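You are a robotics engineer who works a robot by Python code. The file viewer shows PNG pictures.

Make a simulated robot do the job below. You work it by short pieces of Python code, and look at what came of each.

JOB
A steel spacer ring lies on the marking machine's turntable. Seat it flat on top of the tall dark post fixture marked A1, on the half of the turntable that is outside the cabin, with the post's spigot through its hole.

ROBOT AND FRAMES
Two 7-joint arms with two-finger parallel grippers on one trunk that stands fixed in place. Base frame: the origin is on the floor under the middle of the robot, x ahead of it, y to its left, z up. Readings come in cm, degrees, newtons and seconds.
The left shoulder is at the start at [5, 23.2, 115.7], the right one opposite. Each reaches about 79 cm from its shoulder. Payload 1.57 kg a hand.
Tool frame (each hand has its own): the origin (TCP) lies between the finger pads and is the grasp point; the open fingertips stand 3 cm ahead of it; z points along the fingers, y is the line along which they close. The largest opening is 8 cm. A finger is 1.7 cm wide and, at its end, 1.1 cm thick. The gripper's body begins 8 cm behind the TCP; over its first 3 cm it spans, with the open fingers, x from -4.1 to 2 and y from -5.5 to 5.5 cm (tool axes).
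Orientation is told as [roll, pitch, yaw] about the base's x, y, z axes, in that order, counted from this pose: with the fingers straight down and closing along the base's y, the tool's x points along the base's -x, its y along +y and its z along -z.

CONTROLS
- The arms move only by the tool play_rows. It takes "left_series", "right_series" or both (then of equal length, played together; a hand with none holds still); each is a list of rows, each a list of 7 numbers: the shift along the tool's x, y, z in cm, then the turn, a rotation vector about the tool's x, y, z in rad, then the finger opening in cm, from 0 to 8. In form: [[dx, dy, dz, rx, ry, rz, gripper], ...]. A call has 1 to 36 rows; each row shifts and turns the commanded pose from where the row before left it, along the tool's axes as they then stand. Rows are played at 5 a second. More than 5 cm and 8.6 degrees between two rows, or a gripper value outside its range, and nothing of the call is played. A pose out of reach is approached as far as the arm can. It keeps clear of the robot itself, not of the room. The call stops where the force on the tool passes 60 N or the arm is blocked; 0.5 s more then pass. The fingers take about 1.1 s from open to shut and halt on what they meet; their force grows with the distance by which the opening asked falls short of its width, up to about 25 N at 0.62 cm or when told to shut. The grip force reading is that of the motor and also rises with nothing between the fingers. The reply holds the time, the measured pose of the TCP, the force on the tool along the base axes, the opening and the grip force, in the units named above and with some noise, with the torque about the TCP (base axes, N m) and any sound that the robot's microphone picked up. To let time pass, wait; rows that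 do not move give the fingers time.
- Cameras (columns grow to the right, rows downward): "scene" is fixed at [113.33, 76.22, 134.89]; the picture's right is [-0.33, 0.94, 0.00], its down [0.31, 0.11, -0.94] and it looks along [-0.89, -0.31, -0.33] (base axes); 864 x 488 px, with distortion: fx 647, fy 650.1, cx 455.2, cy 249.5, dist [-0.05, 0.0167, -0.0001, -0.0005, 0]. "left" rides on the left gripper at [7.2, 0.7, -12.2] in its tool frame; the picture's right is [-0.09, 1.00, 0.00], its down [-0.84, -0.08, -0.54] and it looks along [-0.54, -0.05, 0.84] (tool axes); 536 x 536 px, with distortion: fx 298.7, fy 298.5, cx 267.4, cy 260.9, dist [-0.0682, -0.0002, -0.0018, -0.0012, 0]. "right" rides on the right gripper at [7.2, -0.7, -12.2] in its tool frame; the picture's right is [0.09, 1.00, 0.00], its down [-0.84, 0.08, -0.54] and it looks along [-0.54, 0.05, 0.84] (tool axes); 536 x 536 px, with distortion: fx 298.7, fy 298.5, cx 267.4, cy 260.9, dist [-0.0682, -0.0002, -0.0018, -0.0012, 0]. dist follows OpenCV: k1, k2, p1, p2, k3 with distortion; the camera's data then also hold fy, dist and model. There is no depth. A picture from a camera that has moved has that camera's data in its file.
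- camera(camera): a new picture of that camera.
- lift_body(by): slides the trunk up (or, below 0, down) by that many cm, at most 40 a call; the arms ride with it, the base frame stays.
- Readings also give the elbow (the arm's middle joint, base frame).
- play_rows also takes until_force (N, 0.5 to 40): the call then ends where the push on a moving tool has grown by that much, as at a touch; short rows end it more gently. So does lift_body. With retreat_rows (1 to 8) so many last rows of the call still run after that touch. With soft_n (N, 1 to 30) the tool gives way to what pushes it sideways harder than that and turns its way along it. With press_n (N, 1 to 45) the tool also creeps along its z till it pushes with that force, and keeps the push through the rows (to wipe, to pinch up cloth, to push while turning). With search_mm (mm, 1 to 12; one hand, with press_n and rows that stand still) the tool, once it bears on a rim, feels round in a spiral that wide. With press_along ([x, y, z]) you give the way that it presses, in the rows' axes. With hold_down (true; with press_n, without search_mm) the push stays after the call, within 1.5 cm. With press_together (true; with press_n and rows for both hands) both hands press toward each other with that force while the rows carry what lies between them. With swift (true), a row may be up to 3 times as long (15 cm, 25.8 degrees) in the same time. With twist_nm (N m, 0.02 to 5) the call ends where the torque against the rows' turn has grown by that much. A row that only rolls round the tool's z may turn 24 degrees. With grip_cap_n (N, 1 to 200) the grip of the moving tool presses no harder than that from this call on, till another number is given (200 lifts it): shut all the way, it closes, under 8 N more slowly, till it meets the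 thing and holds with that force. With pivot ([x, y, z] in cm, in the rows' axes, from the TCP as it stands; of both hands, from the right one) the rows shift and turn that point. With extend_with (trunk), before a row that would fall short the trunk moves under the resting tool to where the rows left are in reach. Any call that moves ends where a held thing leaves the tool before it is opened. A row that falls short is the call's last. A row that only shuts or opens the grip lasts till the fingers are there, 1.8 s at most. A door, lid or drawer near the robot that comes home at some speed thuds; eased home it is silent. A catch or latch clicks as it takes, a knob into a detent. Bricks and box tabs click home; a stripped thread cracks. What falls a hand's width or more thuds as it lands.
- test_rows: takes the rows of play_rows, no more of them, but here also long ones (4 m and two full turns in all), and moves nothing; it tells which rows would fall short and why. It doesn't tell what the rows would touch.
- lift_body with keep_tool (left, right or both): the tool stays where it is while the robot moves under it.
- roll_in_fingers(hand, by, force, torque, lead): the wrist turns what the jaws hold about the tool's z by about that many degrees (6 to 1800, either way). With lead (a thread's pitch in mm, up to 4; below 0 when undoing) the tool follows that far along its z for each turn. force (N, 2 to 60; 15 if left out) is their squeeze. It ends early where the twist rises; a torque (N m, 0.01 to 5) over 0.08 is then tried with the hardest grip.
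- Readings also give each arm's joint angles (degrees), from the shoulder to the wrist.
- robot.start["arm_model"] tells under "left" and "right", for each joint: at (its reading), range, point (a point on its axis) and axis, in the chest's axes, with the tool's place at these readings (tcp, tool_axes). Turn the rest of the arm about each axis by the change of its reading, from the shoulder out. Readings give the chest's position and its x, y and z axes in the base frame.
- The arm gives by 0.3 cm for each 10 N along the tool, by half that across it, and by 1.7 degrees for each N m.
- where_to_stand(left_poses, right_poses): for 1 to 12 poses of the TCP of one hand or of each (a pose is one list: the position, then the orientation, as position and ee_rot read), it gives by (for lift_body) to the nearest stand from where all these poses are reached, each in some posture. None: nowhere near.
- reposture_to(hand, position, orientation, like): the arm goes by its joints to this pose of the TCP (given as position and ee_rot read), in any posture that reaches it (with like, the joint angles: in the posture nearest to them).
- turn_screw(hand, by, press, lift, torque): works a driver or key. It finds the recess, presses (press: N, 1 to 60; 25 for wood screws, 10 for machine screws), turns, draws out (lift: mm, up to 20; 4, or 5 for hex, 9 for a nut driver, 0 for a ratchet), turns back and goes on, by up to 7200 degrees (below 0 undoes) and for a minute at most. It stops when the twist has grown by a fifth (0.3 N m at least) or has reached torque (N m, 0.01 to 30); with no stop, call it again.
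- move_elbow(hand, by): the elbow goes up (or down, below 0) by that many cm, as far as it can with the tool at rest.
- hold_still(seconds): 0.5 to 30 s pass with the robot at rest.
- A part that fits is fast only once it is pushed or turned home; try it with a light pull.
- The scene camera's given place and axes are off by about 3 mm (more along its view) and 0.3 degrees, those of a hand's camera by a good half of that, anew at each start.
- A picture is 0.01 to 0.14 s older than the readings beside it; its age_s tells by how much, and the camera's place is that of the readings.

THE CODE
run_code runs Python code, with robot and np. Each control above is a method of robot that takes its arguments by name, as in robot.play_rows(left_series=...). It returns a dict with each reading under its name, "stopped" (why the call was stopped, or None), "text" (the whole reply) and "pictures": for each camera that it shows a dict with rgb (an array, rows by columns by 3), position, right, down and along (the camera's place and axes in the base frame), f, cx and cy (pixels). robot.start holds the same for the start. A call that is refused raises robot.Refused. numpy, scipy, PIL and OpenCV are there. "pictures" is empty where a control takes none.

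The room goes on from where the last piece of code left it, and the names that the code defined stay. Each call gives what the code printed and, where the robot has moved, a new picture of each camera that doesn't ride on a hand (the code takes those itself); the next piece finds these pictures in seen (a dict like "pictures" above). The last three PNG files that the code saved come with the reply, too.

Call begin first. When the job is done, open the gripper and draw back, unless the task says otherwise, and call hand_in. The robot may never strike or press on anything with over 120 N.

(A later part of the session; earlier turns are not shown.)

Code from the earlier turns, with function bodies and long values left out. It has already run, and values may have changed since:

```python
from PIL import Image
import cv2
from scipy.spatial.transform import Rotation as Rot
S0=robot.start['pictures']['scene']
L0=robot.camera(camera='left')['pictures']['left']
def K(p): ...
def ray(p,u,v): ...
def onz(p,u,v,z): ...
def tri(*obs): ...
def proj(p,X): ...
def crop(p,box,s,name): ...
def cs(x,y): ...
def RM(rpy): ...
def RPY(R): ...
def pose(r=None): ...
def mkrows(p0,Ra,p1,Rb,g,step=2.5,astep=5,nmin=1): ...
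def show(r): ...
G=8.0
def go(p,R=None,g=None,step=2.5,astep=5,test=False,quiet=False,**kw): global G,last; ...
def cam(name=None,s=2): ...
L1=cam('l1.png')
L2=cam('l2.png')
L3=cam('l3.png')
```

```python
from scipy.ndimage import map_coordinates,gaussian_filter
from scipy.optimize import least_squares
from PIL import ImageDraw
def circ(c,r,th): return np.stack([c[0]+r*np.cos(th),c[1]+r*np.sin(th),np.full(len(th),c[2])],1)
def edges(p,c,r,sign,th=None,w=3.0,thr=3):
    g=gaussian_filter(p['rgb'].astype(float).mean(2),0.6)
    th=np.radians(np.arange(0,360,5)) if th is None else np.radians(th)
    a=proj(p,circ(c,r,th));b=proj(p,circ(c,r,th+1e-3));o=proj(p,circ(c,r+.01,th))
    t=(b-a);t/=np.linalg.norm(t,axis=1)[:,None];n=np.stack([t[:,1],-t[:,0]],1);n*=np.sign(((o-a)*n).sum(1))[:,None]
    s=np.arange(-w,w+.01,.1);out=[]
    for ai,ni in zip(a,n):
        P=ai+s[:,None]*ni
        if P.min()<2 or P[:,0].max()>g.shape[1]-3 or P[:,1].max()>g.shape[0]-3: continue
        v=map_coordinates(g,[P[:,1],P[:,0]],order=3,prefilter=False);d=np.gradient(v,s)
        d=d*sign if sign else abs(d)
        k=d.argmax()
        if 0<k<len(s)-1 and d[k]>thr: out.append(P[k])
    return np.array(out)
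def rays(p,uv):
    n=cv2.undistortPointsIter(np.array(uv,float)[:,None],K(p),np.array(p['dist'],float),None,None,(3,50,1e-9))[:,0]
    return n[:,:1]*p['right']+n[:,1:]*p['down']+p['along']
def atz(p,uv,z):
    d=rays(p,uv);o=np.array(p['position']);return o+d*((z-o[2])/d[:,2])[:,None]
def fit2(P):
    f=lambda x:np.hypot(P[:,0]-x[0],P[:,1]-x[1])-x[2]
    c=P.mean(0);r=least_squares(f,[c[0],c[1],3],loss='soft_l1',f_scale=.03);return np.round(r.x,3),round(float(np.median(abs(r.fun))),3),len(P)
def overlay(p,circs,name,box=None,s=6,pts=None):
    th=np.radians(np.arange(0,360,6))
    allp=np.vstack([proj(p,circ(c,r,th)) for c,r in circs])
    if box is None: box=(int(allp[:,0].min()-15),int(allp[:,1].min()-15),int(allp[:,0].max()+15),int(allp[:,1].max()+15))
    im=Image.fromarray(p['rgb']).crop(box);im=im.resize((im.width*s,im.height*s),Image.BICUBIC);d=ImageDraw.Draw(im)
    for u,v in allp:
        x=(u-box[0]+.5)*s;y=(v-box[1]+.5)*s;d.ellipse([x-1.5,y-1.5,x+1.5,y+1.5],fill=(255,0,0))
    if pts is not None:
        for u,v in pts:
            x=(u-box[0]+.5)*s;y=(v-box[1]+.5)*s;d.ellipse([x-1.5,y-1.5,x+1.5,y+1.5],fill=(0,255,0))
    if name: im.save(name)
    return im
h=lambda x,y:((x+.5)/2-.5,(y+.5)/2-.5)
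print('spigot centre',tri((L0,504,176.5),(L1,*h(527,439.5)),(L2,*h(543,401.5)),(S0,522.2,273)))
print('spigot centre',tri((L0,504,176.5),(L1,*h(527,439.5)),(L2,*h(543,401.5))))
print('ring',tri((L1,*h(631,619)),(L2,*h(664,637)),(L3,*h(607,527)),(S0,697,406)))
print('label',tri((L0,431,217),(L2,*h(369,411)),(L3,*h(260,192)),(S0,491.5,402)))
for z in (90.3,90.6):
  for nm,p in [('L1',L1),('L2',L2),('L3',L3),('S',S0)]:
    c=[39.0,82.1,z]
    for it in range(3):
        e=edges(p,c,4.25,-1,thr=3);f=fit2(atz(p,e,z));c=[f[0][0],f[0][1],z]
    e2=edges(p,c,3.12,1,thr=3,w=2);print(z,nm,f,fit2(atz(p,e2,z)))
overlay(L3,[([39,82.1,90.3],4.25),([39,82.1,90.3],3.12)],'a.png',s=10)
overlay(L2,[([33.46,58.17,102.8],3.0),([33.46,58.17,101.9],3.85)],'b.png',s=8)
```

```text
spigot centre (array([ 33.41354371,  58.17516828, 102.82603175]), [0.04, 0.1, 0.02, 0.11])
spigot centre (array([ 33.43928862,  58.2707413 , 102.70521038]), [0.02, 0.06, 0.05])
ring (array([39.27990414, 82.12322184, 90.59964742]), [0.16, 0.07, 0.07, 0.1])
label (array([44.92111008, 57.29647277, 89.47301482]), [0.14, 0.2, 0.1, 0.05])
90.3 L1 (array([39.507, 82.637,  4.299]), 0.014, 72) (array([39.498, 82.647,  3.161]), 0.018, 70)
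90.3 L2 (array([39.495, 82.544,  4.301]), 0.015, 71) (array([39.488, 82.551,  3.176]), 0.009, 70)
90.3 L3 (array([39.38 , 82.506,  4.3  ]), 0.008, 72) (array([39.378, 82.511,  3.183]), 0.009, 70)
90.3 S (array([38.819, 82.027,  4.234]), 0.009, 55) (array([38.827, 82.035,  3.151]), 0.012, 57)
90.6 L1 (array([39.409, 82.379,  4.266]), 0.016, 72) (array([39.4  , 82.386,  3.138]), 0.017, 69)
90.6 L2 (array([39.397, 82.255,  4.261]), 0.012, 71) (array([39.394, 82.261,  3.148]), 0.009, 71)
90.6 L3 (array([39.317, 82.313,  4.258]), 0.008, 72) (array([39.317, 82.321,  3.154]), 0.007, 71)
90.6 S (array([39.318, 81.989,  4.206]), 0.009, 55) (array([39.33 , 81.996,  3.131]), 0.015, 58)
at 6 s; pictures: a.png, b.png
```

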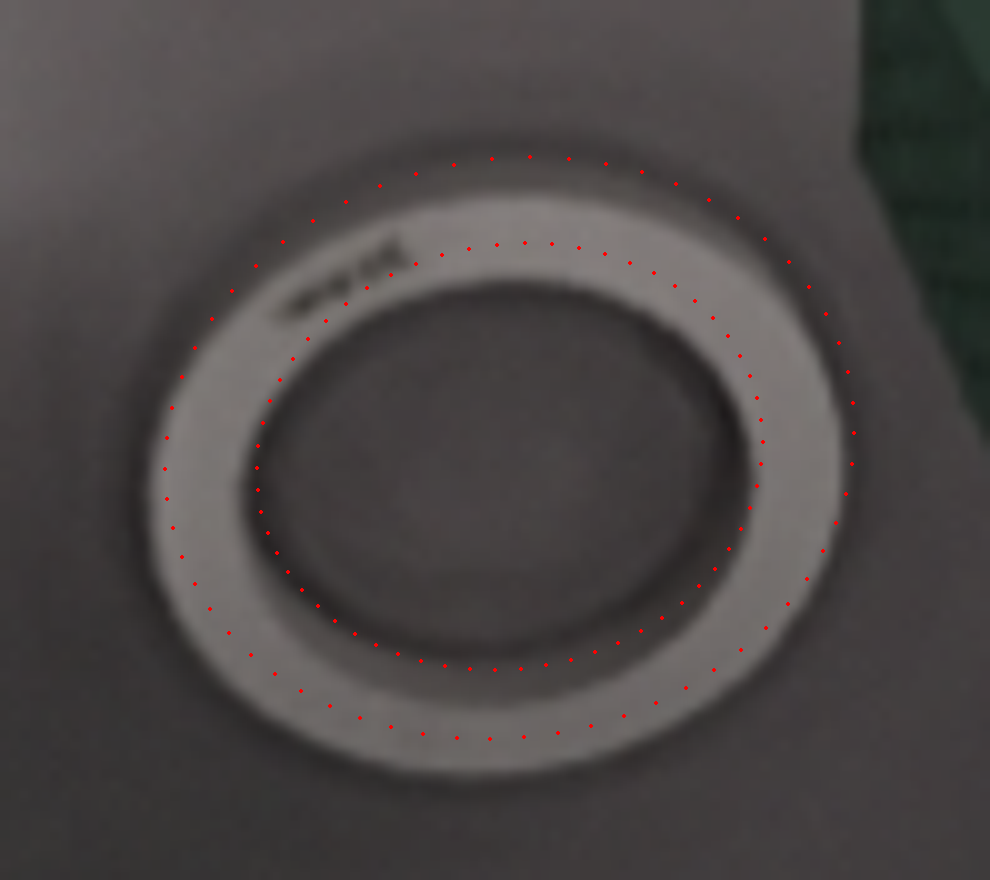

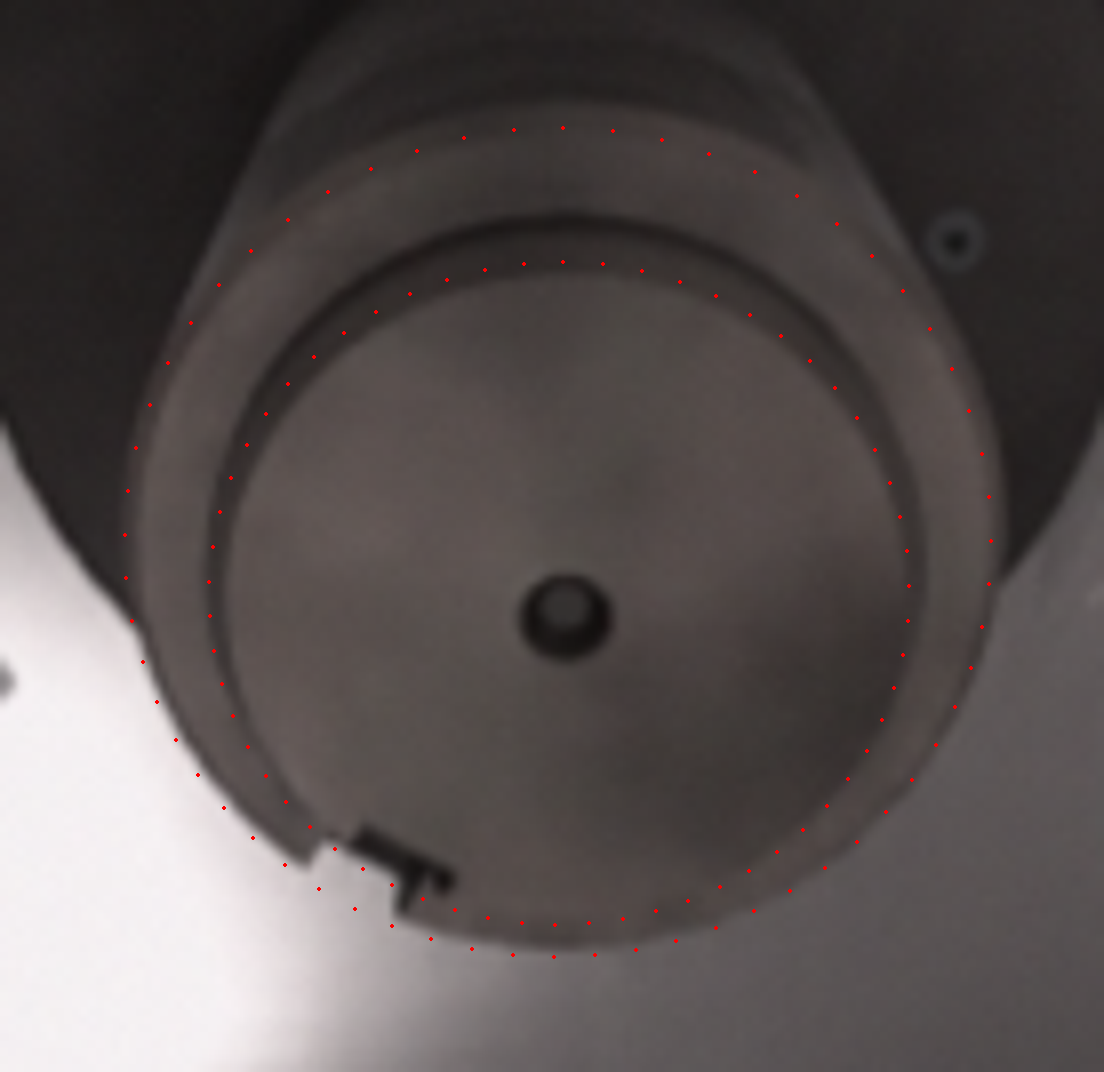

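```python
go([33.4,58.2,109],[0,0,65],g=0.3)
go([33.4,58.2,107],[0,0,65],g=0.3)
L4=cam('l4.png')
r=go([33.4,58.2,105.2],[0,0,65],step=0.1,until_force=2)
print(r['text'])
last=robot.hold_still(seconds=0.6);show(last)
S=robot.camera(camera='scene')['pictures']['scene'];crop(S,(470,200,580,320),8,'a.png')
L5=cam('l5.png')
```

```text
{'time': 7.7, 'stopped': None, 'left_position': [33.62, 58.38, 108.67], 'left_ee_rot': [0.0, -0.2, 65.2], 'left_force': [-0.7, 0.4, 1.2], 'left_wrist_torque': [-0.01, 0.01, 0.0], 'left_finger_gap': 0.39, 'left_grasp_force': 0.1, 'left_joint angles': [3.0, 116.3, -8.4, 78.5, -63.3, 90.4, -128.8], 'left_elbow': [6.01, 49.63, 128.59], 'chest position': [0.0, -0.03, 115.71]}
{'time': 8.3, 'stopped': None, 'left_position': [33.37, 58.16, 107.26], 'left_ee_rot': [0.0, -0.1, 65.2], 'left_force': [1.1, -0.1, 0.1], 'left_wrist_torque': [0.01, 0.01, 0.0], 'left_finger_gap': 0.39, 'left_grasp_force': 0.1, 'left_joint angles': [4.8, 115.0, -10.9, 80.9, -64.5, 88.7, -127.6], 'left_elbow': [5.59, 49.92, 127.99], 'chest position': [-0.01, -0.05, 115.72]}
{'time': 11.4, 'stopped': "stopped in row 13 (left hand): the force on the tool changed by as much as was asked; the commanded pose now lies on the row's line, as far along as the tool got", 'left_position': [33.25, 58.02, 106.27], 'left_ee_rot': [0.0, 0.0, 65.2], 'left_force': [-0.1, 0.5, 0.3], 'left_wrist_torque': [0.0, -0.01, 0.0], 'left_finger_gap': 0.39, 'left_grasp_force': 0.3, 'left_joint angles': [6.1, 114.2, -12.7, 82.2, -65.3, 87.6, -127.1], 'left_elbow': [5.86, 50.37, 127.71], 'chest position': [-0.01, -0.05, 115.71]}
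time: 11.4
left_position: [33.25, 58.02, 106.27]
left_ee_rot: [0.0, 0.0, 65.2]
left_force: [-0.1, 0.5, 0.3]
left_wrist_torque: [0.0, -0.01, 0.0]
left_finger_gap: 0.39
left_grasp_force: 0.3
left_joint angles: [6.1, 114.2, -12.7, 82.2, -65.3, 87.6, -127.1]
left_elbow: [5.86, 50.37, 127.71]
right_position: [34.55, 3.78, 121.33]
right_ee_rot: [0.0, 0.0, 0.1]
right_force: [0.3, 0.8, 0.0]
right_wrist_torque: [-0.03, 0.0, 0.0]
right_finger_gap: 8.0
right_grasp_force: 0.0
right_joint angles: [122.6, 2.0, -77.3, 76.2, -59.8, 109.0, -97.0]
right_elbow: [29.63, -22.36, 131.76]
left joints allow a turn about the tool's z of: [40.0, -320.0]
trunk travel left (down, up): [-32.6, 11.7]
chest position: [-0.01, -0.05, 115.71]
chest axes: [[1.0, 0.0, 0.0], [0.0, 1.0, 0.0001], [0.0, -0.0001, 1.0]]
stopped in row 13 (left hand): the force on the tool changed by as much as was asked; the commanded pose now lies on the row's line, as far along as the tool got
{'time': 12.1, 'stopped': None, 'left_position': [33.25, 58.03, 106.27], 'left_ee_rot': [0.0, 0.0, 65.2], 'left_force': [-0.1, 1.2, 1.1], 'left_wrist_torque': [0.01, -0.02, -0.01], 'left_finger_gap': 0.39, 'left_grasp_force': 0.0, 'left_joint angles': [6.1, 114.2, -12.7, 82.2, -65.3, 87.6, -127.1], 'left_elbow': [5.86, 50.37, 127.71], 'chest position': [-0.01, -0.04, 115.71]}
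at 12 s; pictures: scene, l4.png, a.png, l5.png
```

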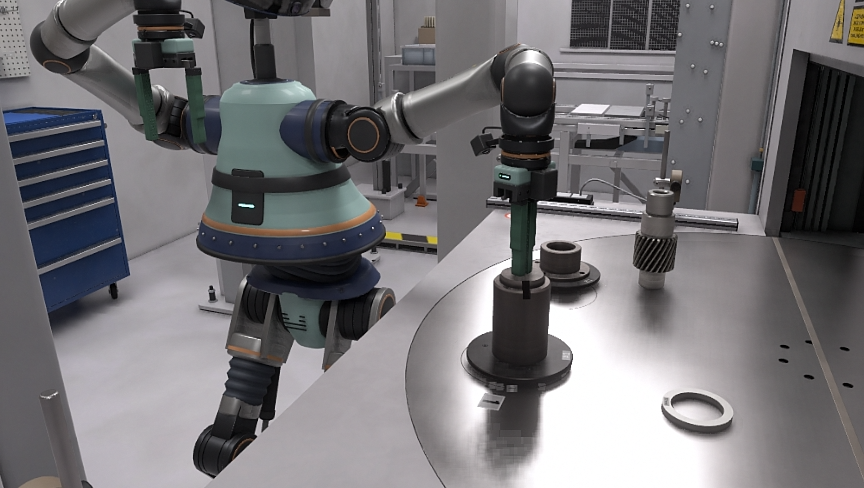

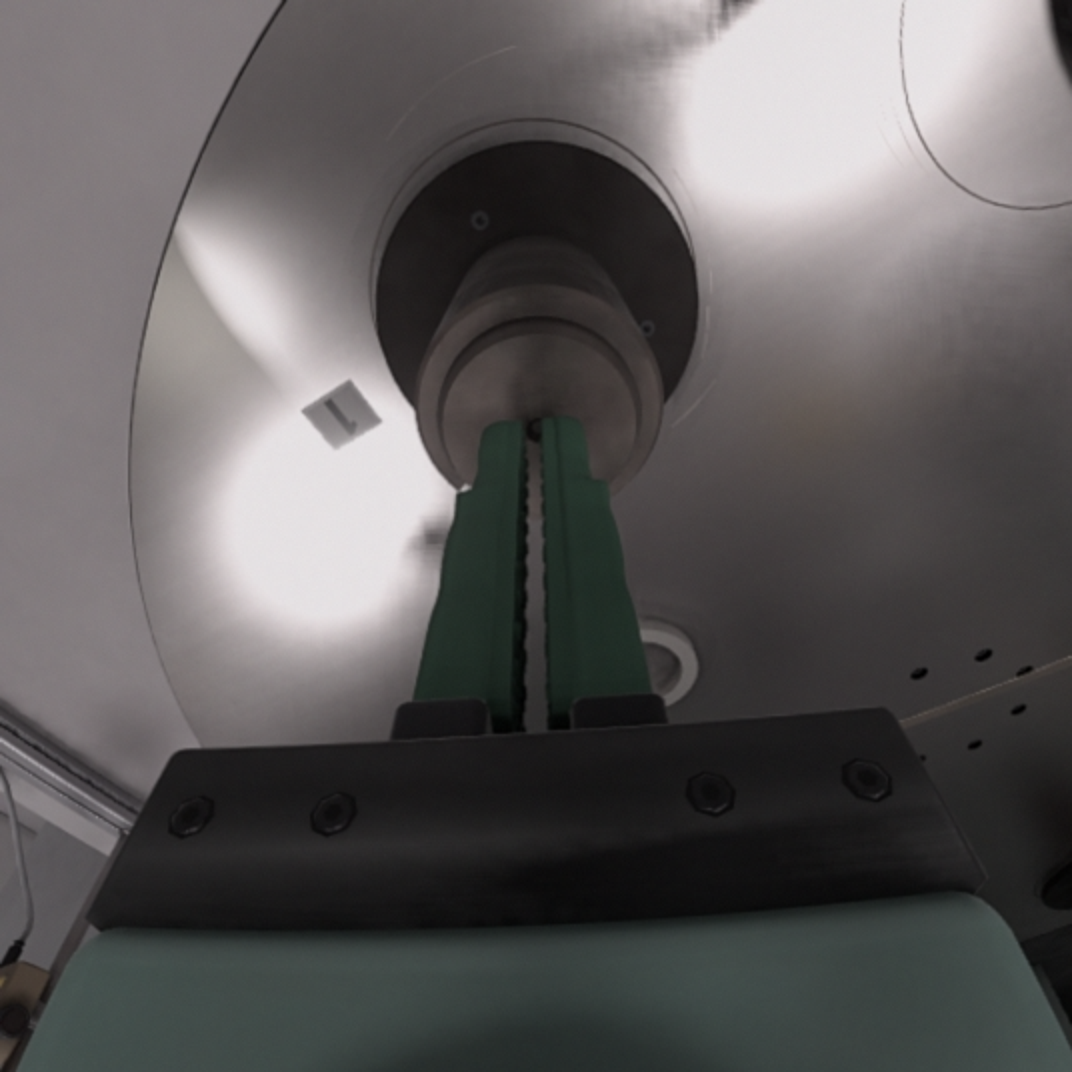

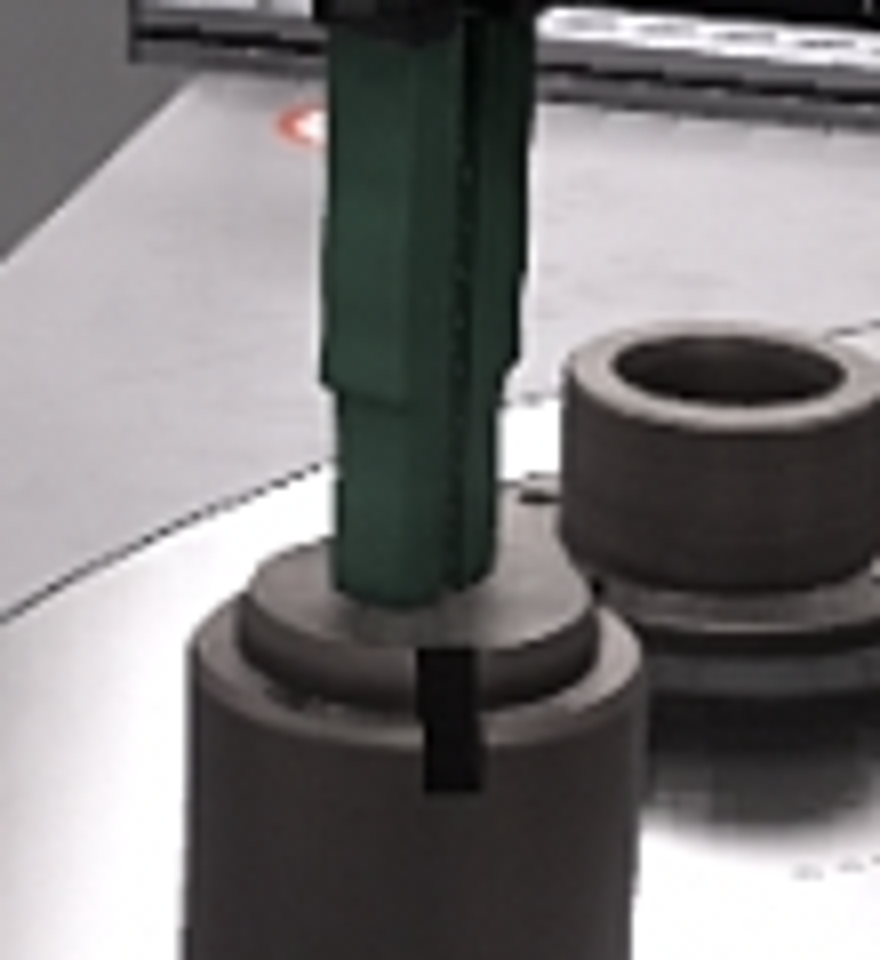

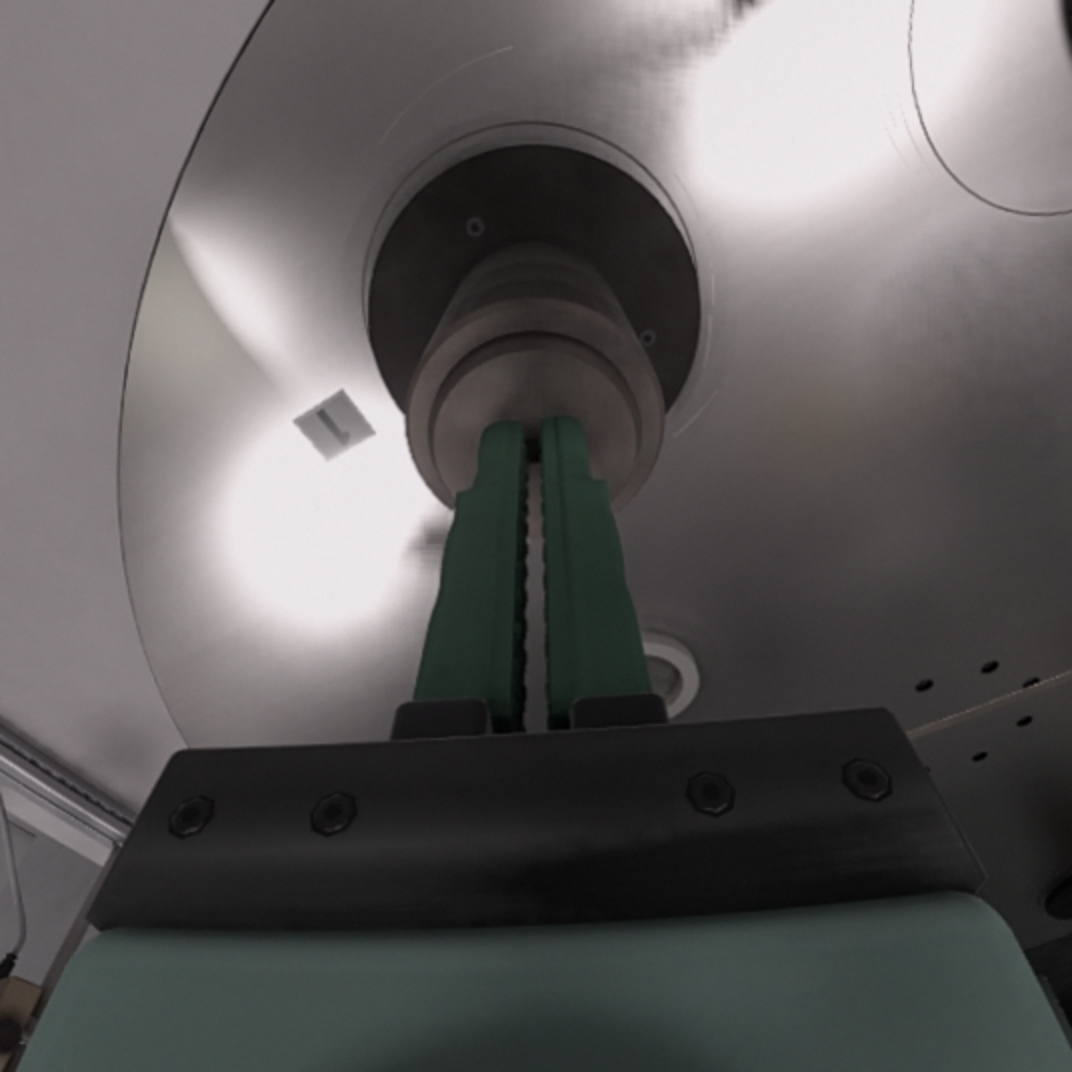

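```python
def rel(d,n=1,g=None,rv=(0,0,0),still=0,quiet=False,**kw):
    """base-frame shift d, base-frame rotvec rv (deg), from the commanded pose"""
    global last,G
    p0,Ra=pose()
    if g is not None: G=g
    Rb=Rot.from_rotvec(np.radians(rv)).as_matrix()@Ra
    rows=mkrows(p0,Ra,p0+np.array(d,float),Rb,G,4.5,8,nmin=n)+[[0,0,0,0,0,0,G]]*still
    last=robot.play_rows(left_series=rows,**kw)
    if not quiet: show(last)
    return last
def still(t=1.0):
    global last
    last=robot.hold_still(seconds=t);show(last);return last
rel([0,0,-1.2],n=20,until_force=4);still()
```

```text
{'time': 13.8, 'stopped': "stopped in row 6 (left hand): the force on the tool changed by as much as was asked; the commanded pose now lies on the row's line, as far along as the tool got", 'left_position': [33.29, 58.09, 106.15], 'left_ee_rot': [0.0, 0.0, 65.2], 'left_force': [0.3, -0.4, -0.5], 'left_wrist_torque': [0.01, -0.02, -0.02], 'left_finger_gap': 0.39, 'left_grasp_force': 0.1, 'left_joint angles': [5.8, 114.1, -12.5, 82.0, -65.3, 87.6, -127.2], 'left_elbow': [5.98, 50.32, 127.27], 'chest position': [-0.01, -0.04, 115.71]}
{'time': 14.8, 'stopped': None, 'left_position': [33.29, 58.09, 106.14], 'left_ee_rot': [0.0, 0.0, 65.2], 'left_force': [-0.4, 0.5, -0.6], 'left_wrist_torque': [-0.01, 0.02, 0.01], 'left_finger_gap': 0.39, 'left_grasp_force': 0.0, 'left_joint angles': [5.9, 114.1, -12.5, 82.0, -65.3, 87.6, -127.2], 'left_elbow': [5.4, 50.27, 127.44], 'chest position': [-0.01, -0.04, 115.71]}
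at 15 s; pictures: scene
```

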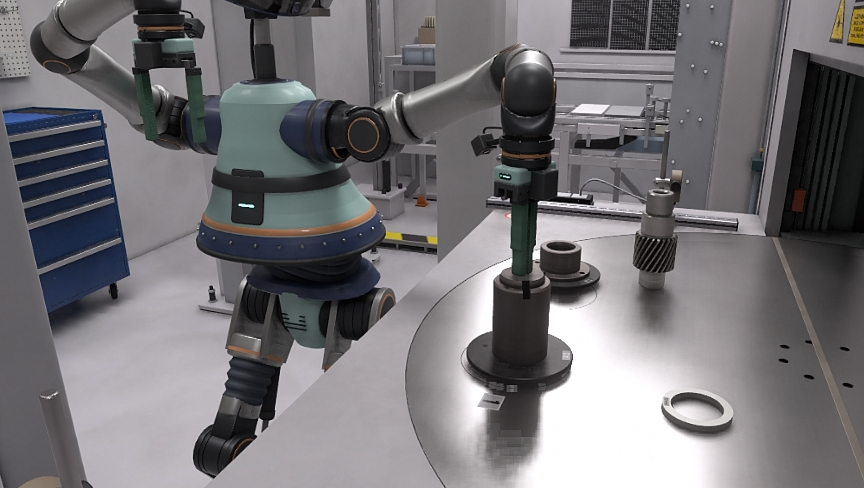

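```python
for i in range(4):
    r=rel([0,0,-0.07],still=4,quiet=True);print(r['left_position'],r['left_force'])
    if r['left_force'][2]>4: break
L6=cam()
rel([0,0,3],n=3,still=2)
```

```text
[33.29, 58.09, 106.14] [0.9, 1.2, 2.6]
[33.29, 58.09, 106.14] [0.7, 0.1, 1.4]
[33.31, 58.08, 106.14] [-1.9, -0.5, 4.8]
{'time': 19.4, 'stopped': None, 'left_position': [33.29, 58.08, 108.98], 'left_ee_rot': [0.0, 0.0, 65.2], 'left_force': [0.0, 0.1, -0.6], 'left_wrist_torque': [0.0, 0.0, -0.04], 'left_finger_gap': 0.37, 'left_grasp_force': 0.2, 'left_joint angles': [4.6, 116.2, -9.2, 79.5, -63.6, 90.9, -128.3], 'left_elbow': [5.89, 49.94, 128.55], 'chest position': [-0.01, -0.04, 115.71]}
at 19 s; pictures: scene
```

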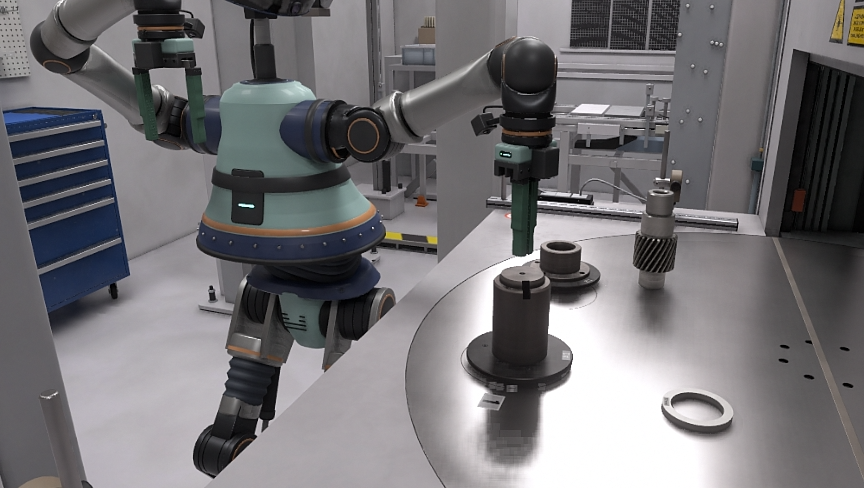

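```python
yaw=62;Rt=RM([0,-35,yaw]);fw=np.array([np.cos(np.radians(yaw)),np.sin(np.radians(yaw)),0]);lf=np.array([-fw[1],fw[0],0])
RC=np.array([39.33,82.25,0])
def tcp_for(rc,zc): return np.array([rc[0],rc[1],zc])+3.7*lf-0.25*fw-3.1*Rt[:,2]-0.85*Rt[:,0]
print(tcp_for(RC,90))
w1=np.array([34,72,113.]);w2=tcp_for(RC,102);w3=tcp_for(RC,90)
p0,Ra=pose()
rows=mkrows(p0,Ra,w1,Rt,3,3,6)+mkrows(w1,Rt,w2,Rt,3,3)+mkrows(w2,Rt,w3,Rt,3,2)
print(len(rows),robot.test_rows(left_series=rows)['text'])
go(w1,Rt,g=3.2);go(w2,Rt)
L7=cam('l7.png')
```

```text
[35.43784806 82.81112837 93.02691131]
17 every row is in reach
{'time': 21.5, 'stopped': None, 'left_position': [34.12, 72.14, 112.94], 'left_ee_rot': [0.1, -34.7, 61.6], 'left_force': [1.4, -1.0, -0.1], 'left_wrist_torque': [0.01, 0.01, 0.04], 'left_finger_gap': 3.19, 'left_grasp_force': 0.0, 'left_joint angles': [19.4, 117.3, -24.8, 79.1, -88.3, 66.0, -134.4], 'left_elbow': [2.45, 49.75, 128.54], 'chest position': [0.0, -0.04, 115.71]}
{'time': 23.2, 'stopped': None, 'left_position': [35.35, 82.67, 105.23], 'left_ee_rot': [0.1, -35.2, 62.0], 'left_force': [-0.2, 0.2, 0.4], 'left_wrist_torque': [0.01, -0.01, 0.0], 'left_finger_gap': 3.19, 'left_grasp_force': 0.0, 'left_joint angles': [-22.3, 105.5, 5.4, 44.4, -81.3, 55.4, -155.5], 'left_elbow': [9.65, 51.77, 122.26], 'chest position': [-0.02, -0.05, 115.71]}
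at 23 s; pictures: scene, l7.png
```

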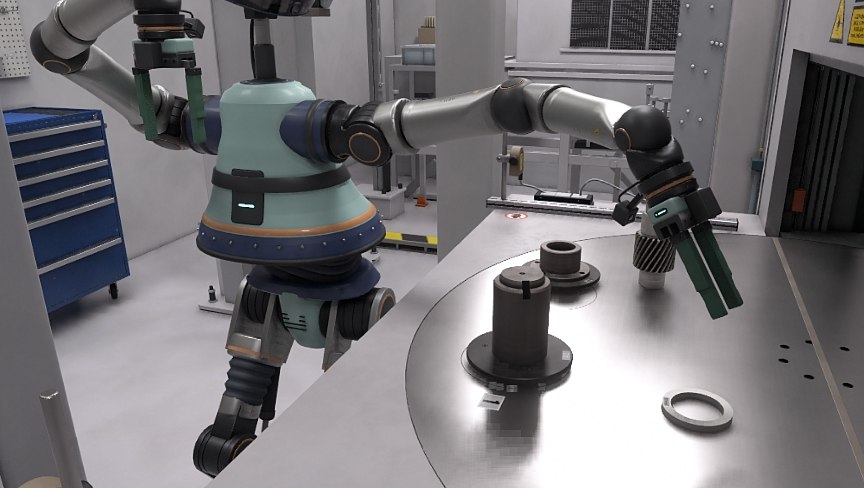

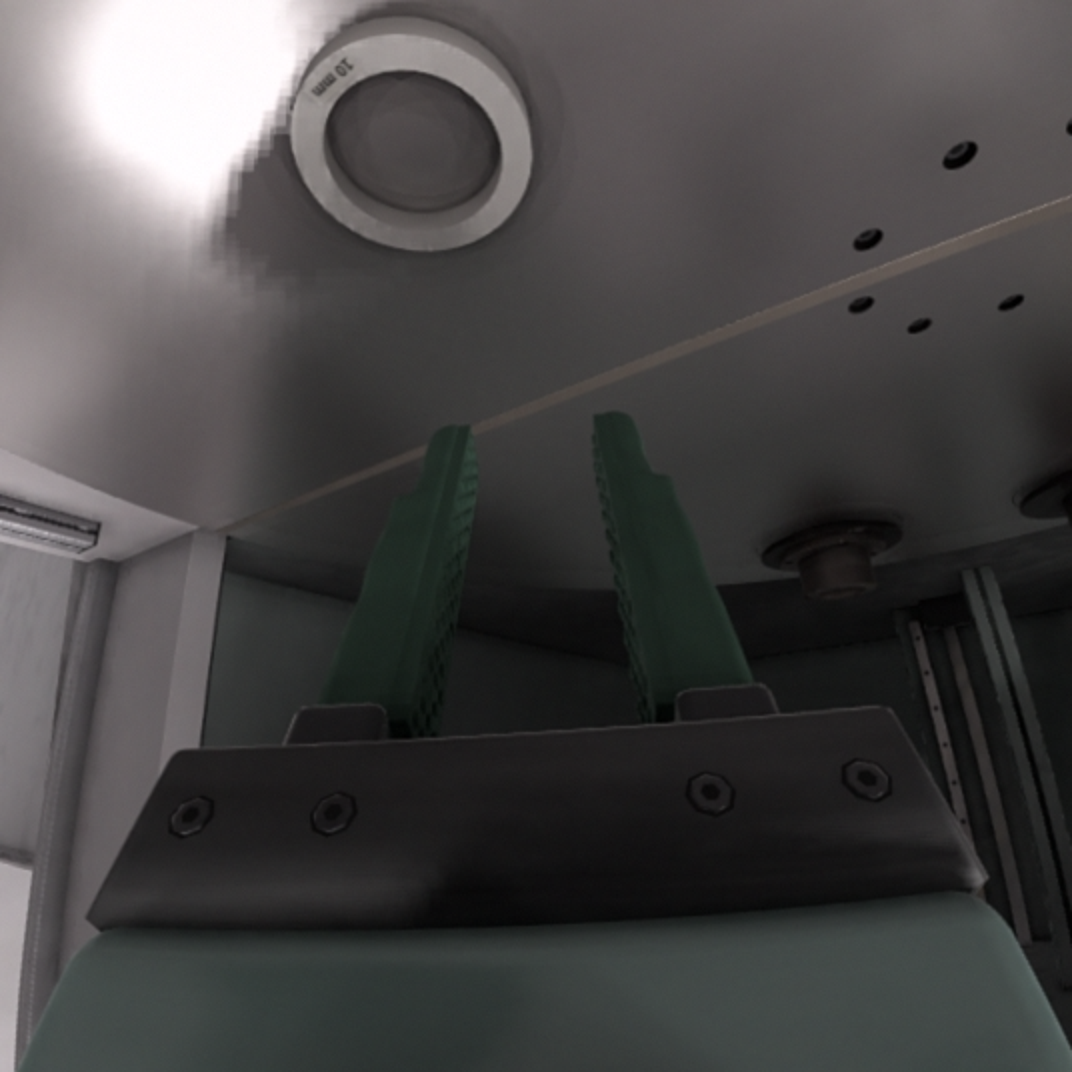

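```python
go(tcp_for(RC,93),Rt,step=1.5);rel([0,0,0],still=2)
L8=cam('l8.png')
for z in (90.6,90.8,91.0):
  for nm,p in [('L2',L2),('L3',L3),('L7',L7),('L8',L8),('S',S0)]:
    c=[39.3,82.25,z]
    for it in range(3):
        e=edges(p,c,3.15,1,thr=3,w=2.5);f=fit2(atz(p,e,z));c=[f[0][0],f[0][1],z]
    e2=edges(p,c,4.25,-1,thr=3,w=2);print(z,nm,f,fit2(atz(p,e2,z)))
```

```text
{'time': 25.0, 'stopped': None, 'left_position': [35.39, 83.01, 95.9], 'left_ee_rot': [0.0, -35.4, 62.1], 'left_force': [0.1, 0.3, -0.1], 'left_wrist_torque': [0.01, -0.02, 0.0], 'left_finger_gap': 3.19, 'left_grasp_force': 0.0, 'left_joint angles': [-40.6, 102.4, 8.9, 45.3, -75.9, 42.1, -152.4], 'left_elbow': [11.1, 51.8, 119.38], 'chest position': [0.0, -0.04, 115.71]}
{'time': 25.7, 'stopped': None, 'left_position': [35.47, 83.16, 95.87], 'left_ee_rot': [0.1, -35.4, 62.1], 'left_force': [0.5, 0.0, -0.4], 'left_wrist_torque': [0.02, 0.02, 0.0], 'left_finger_gap': 3.19, 'left_grasp_force': 0.0, 'left_joint angles': [-40.4, 102.3, 8.8, 45.3, -76.0, 42.2, -152.5], 'left_elbow': [10.76, 52.28, 119.61], 'chest position': [-0.01, -0.04, 115.71]}
90.6 L2 (array([39.392, 82.261,  3.146]), 0.011, 70) (array([39.4  , 82.256,  4.26 ]), 0.012, 72)
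90.6 L3 (array([39.313, 82.32 ,  3.152]), 0.011, 69) (array([39.318, 82.312,  4.257]), 0.009, 72)
90.6 L7 (array([39.505, 82.343,  3.204]), 0.006, 72) (array([39.503, 82.348,  4.301]), 0.007, 71)
Traceback (most recent call last):
  File "code13", line 8, in <module>
    e=edges(p,c,3.15,1,thr=3,w=2.5);f=fit2(atz(p,e,z));c=[f[0][0],f[0][1],z]
                                           ~~~^^^^^^^
  File "code8", line 24, in atz
    d=rays(p,uv);o=np.array(p['position']);return o+d*((z-o[2])/d[:,2])[:,None]
  File "code8", line 21, in rays
    n=cv2.undistortPointsIter(np.array(uv,float)[:,None],K(p),np.array(p['dist'],float),None,None,(3,50,1e-9))[:,0]
      ~~~~~~~~~~~~~~~~~~~~~~~^^^^^^^^^^^^^^^^^^^^^^^^^^^^^^^^^^^^^^^^^^^^^^^^^^^^^^^^^^^^^^^^^^^^^^^^^^^^^^^^^
cv2.error: OpenCV(4.12.0) /io/opencv/modules/core/src/matrix_expressions.cpp:24: error: (-5:Bad argument) Matrix operand is an empty matrix. in function 'checkOperandsExist'
at 26 s; pictures: scene, l8.png
```

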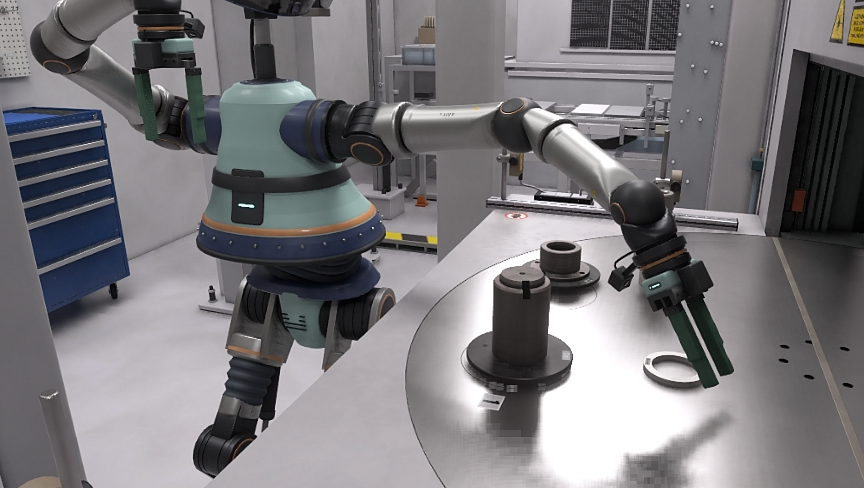

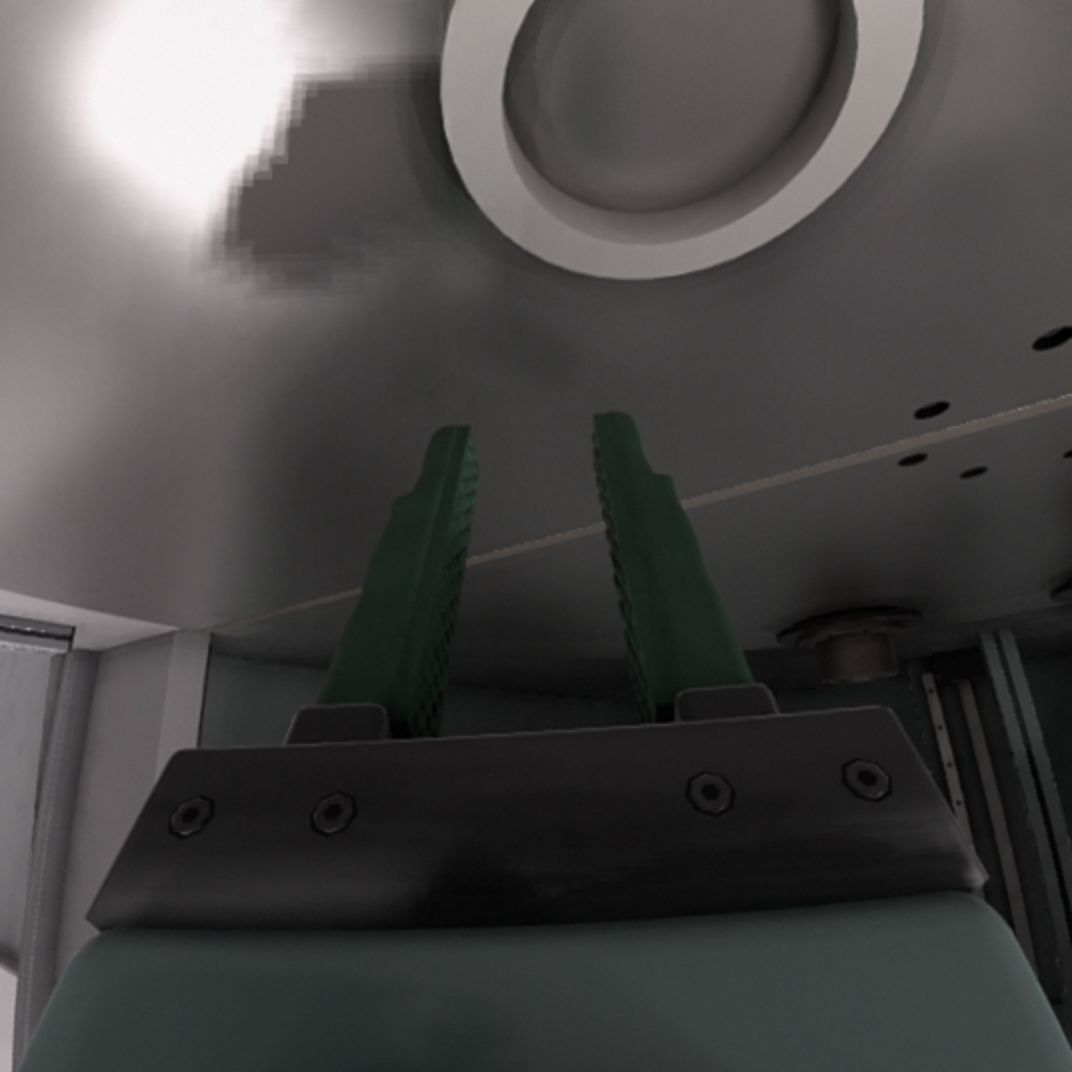

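```python
Sa=seen['scene']
r=still(2.0);print(r['text'])
Sb=robot.camera(camera='scene')['pictures']['scene']
L9=cam('l9.png')
print(onz(Sb,673,366,90.7), onz(L9,*h(680,50),90.7))
a=Image.new('RGB',(1500,1000))
for i,p in enumerate([S0,Sa,Sb]):
    a.paste(Image.fromarray(p['rgb']).crop((630,320,755,445)).resize((500,500),Image.BICUBIC),(i*500,0))
    a.paste(Image.fromarray(p['rgb']).crop((450,180,700,430)).resize((500,500),Image.BICUBIC),(i*500,500))
a.save('a.png')
```

```text
{'time': 27.7, 'stopped': None, 'left_position': [35.47, 83.16, 95.88], 'left_ee_rot': [0.1, -35.4, 62.1], 'left_force': [0.2, -0.3, 0.1], 'left_wrist_torque': [0.01, 0.01, -0.01], 'left_finger_gap': 3.19, 'left_grasp_force': 0.0, 'left_joint angles': [-40.4, 102.3, 8.8, 45.3, -76.0, 42.2, -152.5], 'left_elbow': [10.76, 52.28, 119.61], 'chest position': [-0.01, -0.04, 115.71]}
time: 27.7
left_position: [35.47, 83.16, 95.88]
left_ee_rot: [0.1, -35.4, 62.1]
left_force: [0.2, -0.3, 0.1]
left_mean force: [0.05, 0.09, -0.09]
left_wrist_torque: [0.01, 0.01, -0.01]
left_finger_gap: 3.19
left_grasp_force: 0.0
left_joint angles: [-40.4, 102.3, 8.8, 45.3, -76.0, 42.2, -152.5]
left_elbow: [10.76, 52.28, 119.61]
right_position: [34.55, 3.79, 121.33]
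right_ee_rot: [0.0, 0.0, 0.1]
right_force: [0.2, -0.5, 0.3]
right_mean force: [0.0, -0.07, 0.1]
right_wrist_torque: [0.0, -0.03, -0.02]
right_finger_gap: 8.0
right_grasp_force: 0.1
right_joint angles: [122.6, 2.0, -77.3, 76.2, -59.9, 109.0, -97.0]
right_elbow: [29.63, -22.36, 131.76]
trunk travel left (down, up): [-32.6, 11.7]
chest position: [-0.01, -0.04, 115.71]
chest axes: [[1.0, 0.0, 0.0], [0.0, 1.0, 0.0], [0.0, 0.0, 1.0]]
[30.2931879  78.93174345 90.7       ] [29.43429088 78.60144762 90.7       ]
at 28 s; pictures: scene, l9.png, a.png
```

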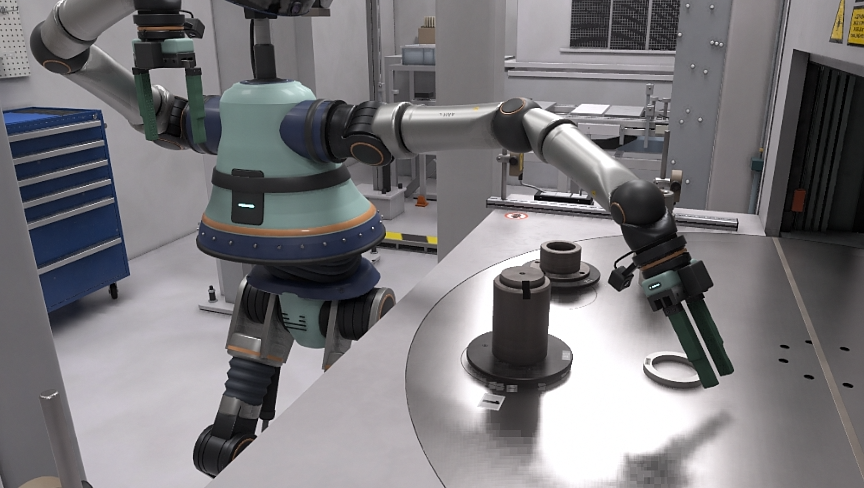

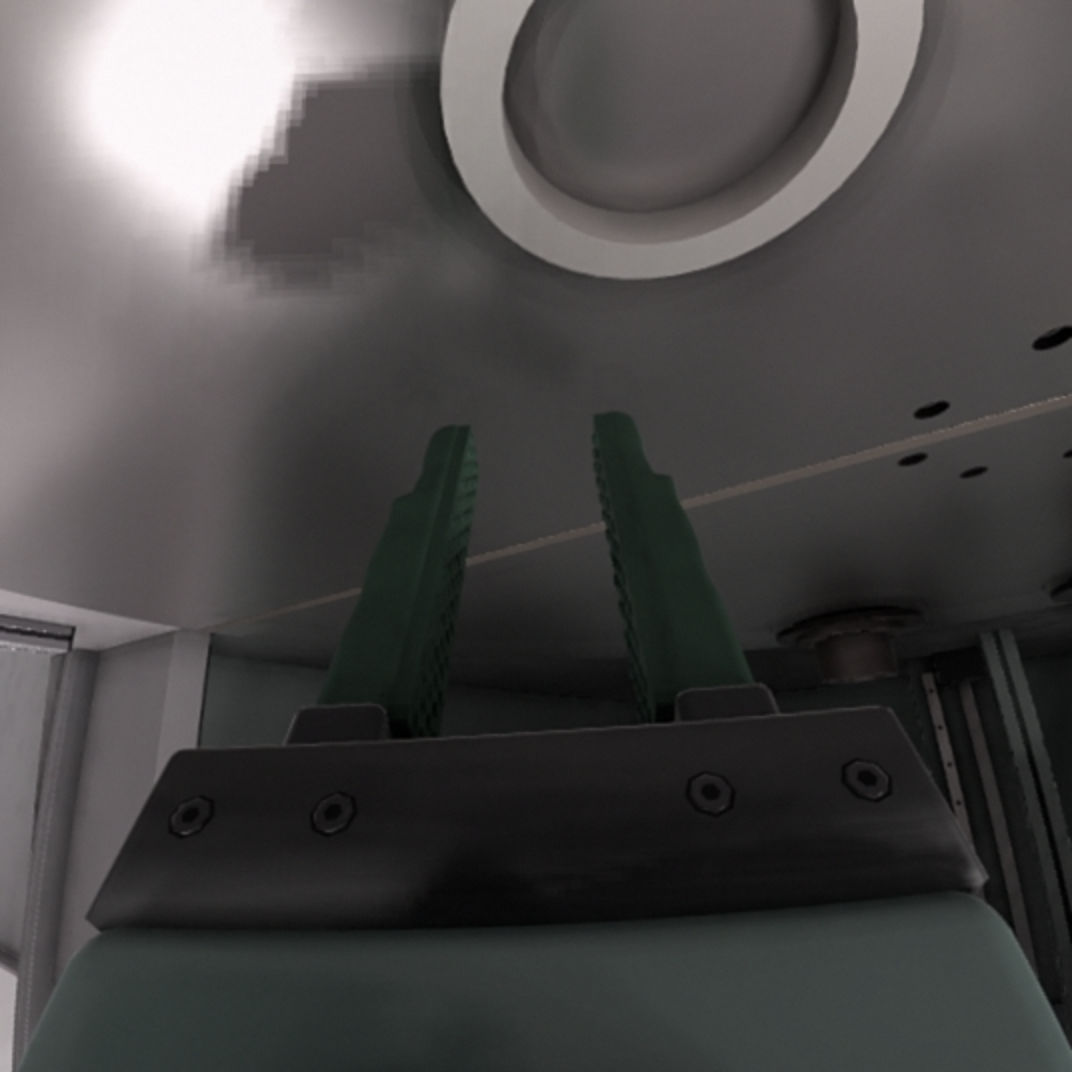

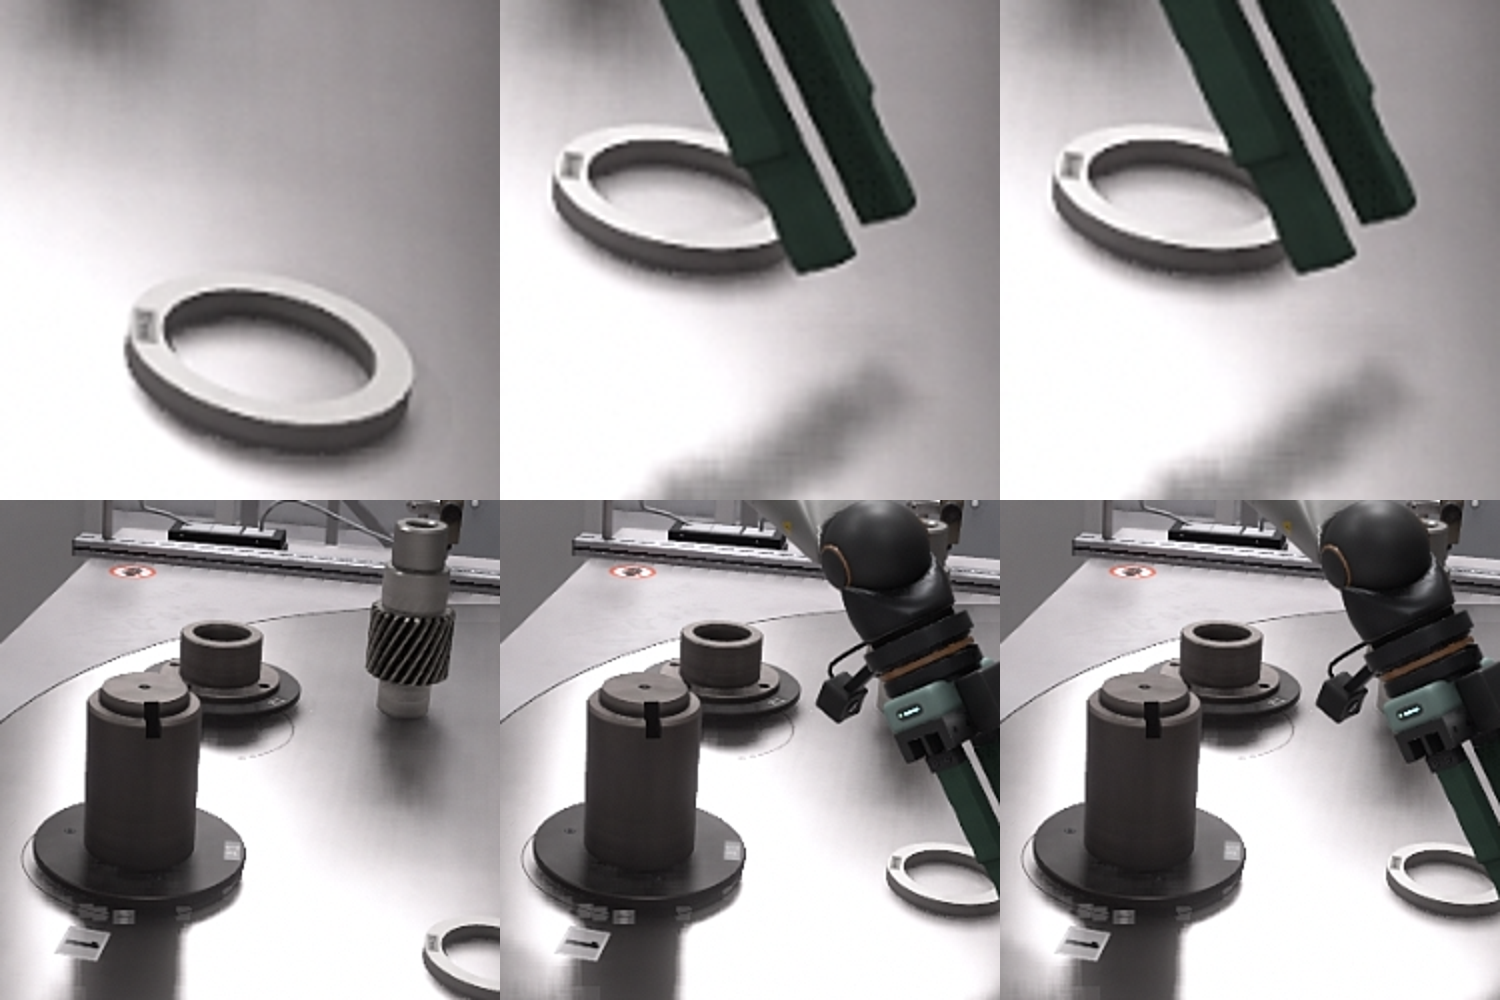

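```python
def ringfit(p,c,z,th=None,w=(6,3,2)):
    c=[c[0],c[1],z]
    for ww in w:
        e=edges(p,c,3.15,1,th=th,thr=3,w=ww);f=fit2(atz(p,e,z));c=[f[0][0],f[0][1],z]
    e2=edges(p,c,4.25,-1,th=th,thr=3,w=2.5);return f,fit2(atz(p,e2,z))
for z in (90.6,90.8,91.0):
    print(z,'L7',ringfit(L7,[39.4,82.2],z))
    print(z,'L9',ringfit(L9,[29.9,79.0],z,w=(12,6,3)))
    print(z,'S',ringfit(Sb,[30,79.0],z,w=(3,2,2)))
RC=np.array([29.9,79.0,0])
hd=np.degrees(np.arctan2(RC[1]-23.2,RC[0]-5));u=np.array([np.cos(np.radians(hd)),np.sin(np.radians(hd)),0])
T=RC-3.7*u;print(hd,T,np.hypot(T[0]-5,T[1]-23.2))
print(robot.where_to_stand(left_poses=[[T[0],T[1],93.3,0,0,hd+90]])['text'])
p0,Ra=pose();Rv=RM([0,0,hd+90])
w1=p0+[-2,-4,10];w2=np.array([T[0]-1,T[1]-2,104.]);w3=np.array([T[0],T[1],98.]);w4=np.array([T[0],T[1],93.])
rows=mkrows(p0,Ra,w1,Ra,3,4)+mkrows(w1,Ra,w2,Rv,3,3,7)+mkrows(w2,Rv,w3,Rv,3,2)+mkrows(w3,Rv,w4,Rv,3,2)
print(len(rows),robot.test_rows(left_series=rows)['text'])
```

```text
90.6 L7 ((array([39.505, 82.344,  3.204]), 0.006, 71), (array([39.502, 82.347,  4.301]), 0.006, 71))
90.6 L9 ((array([29.561, 78.983,  3.176]), 0.059, 23), (array([29.876, 79.594,  4.393]), 0.004, 4))
90.6 S ((array([29.892, 79.151,  3.123]), 0.016, 49), (array([29.896, 79.158,  4.209]), 0.018, 52))
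90.8 L7 ((array([39.401, 82.24 ,  3.173]), 0.007, 71), (array([39.397, 82.244,  4.259]), 0.006, 72))
90.8 L9 ((array([29.876, 79.491,  3.228]), 0.004, 50), (array([29.88 , 79.484,  4.324]), 0.005, 45))
90.8 S ((array([30.272, 79.138,  3.109]), 0.017, 49), (array([30.275, 79.146,  4.192]), 0.02, 52))
91.0 L7 ((array([39.297, 82.135,  3.142]), 0.006, 71), (array([39.293, 82.139,  4.217]), 0.006, 71))
91.0 L9 ((array([29.859, 79.351,  3.17 ]), 0.006, 50), (array([29.862, 79.345,  4.245]), 0.005, 46))
91.0 S ((array([30.645, 79.127,  3.095]), 0.014, 49), (array([30.649, 79.133,  4.172]), 0.02, 51))
65.95182447986153 [28.39223288 75.62114838  0.        ] 57.40360054857651
by: None
25 every row is in reach
at 28 s; pictures: scene
```

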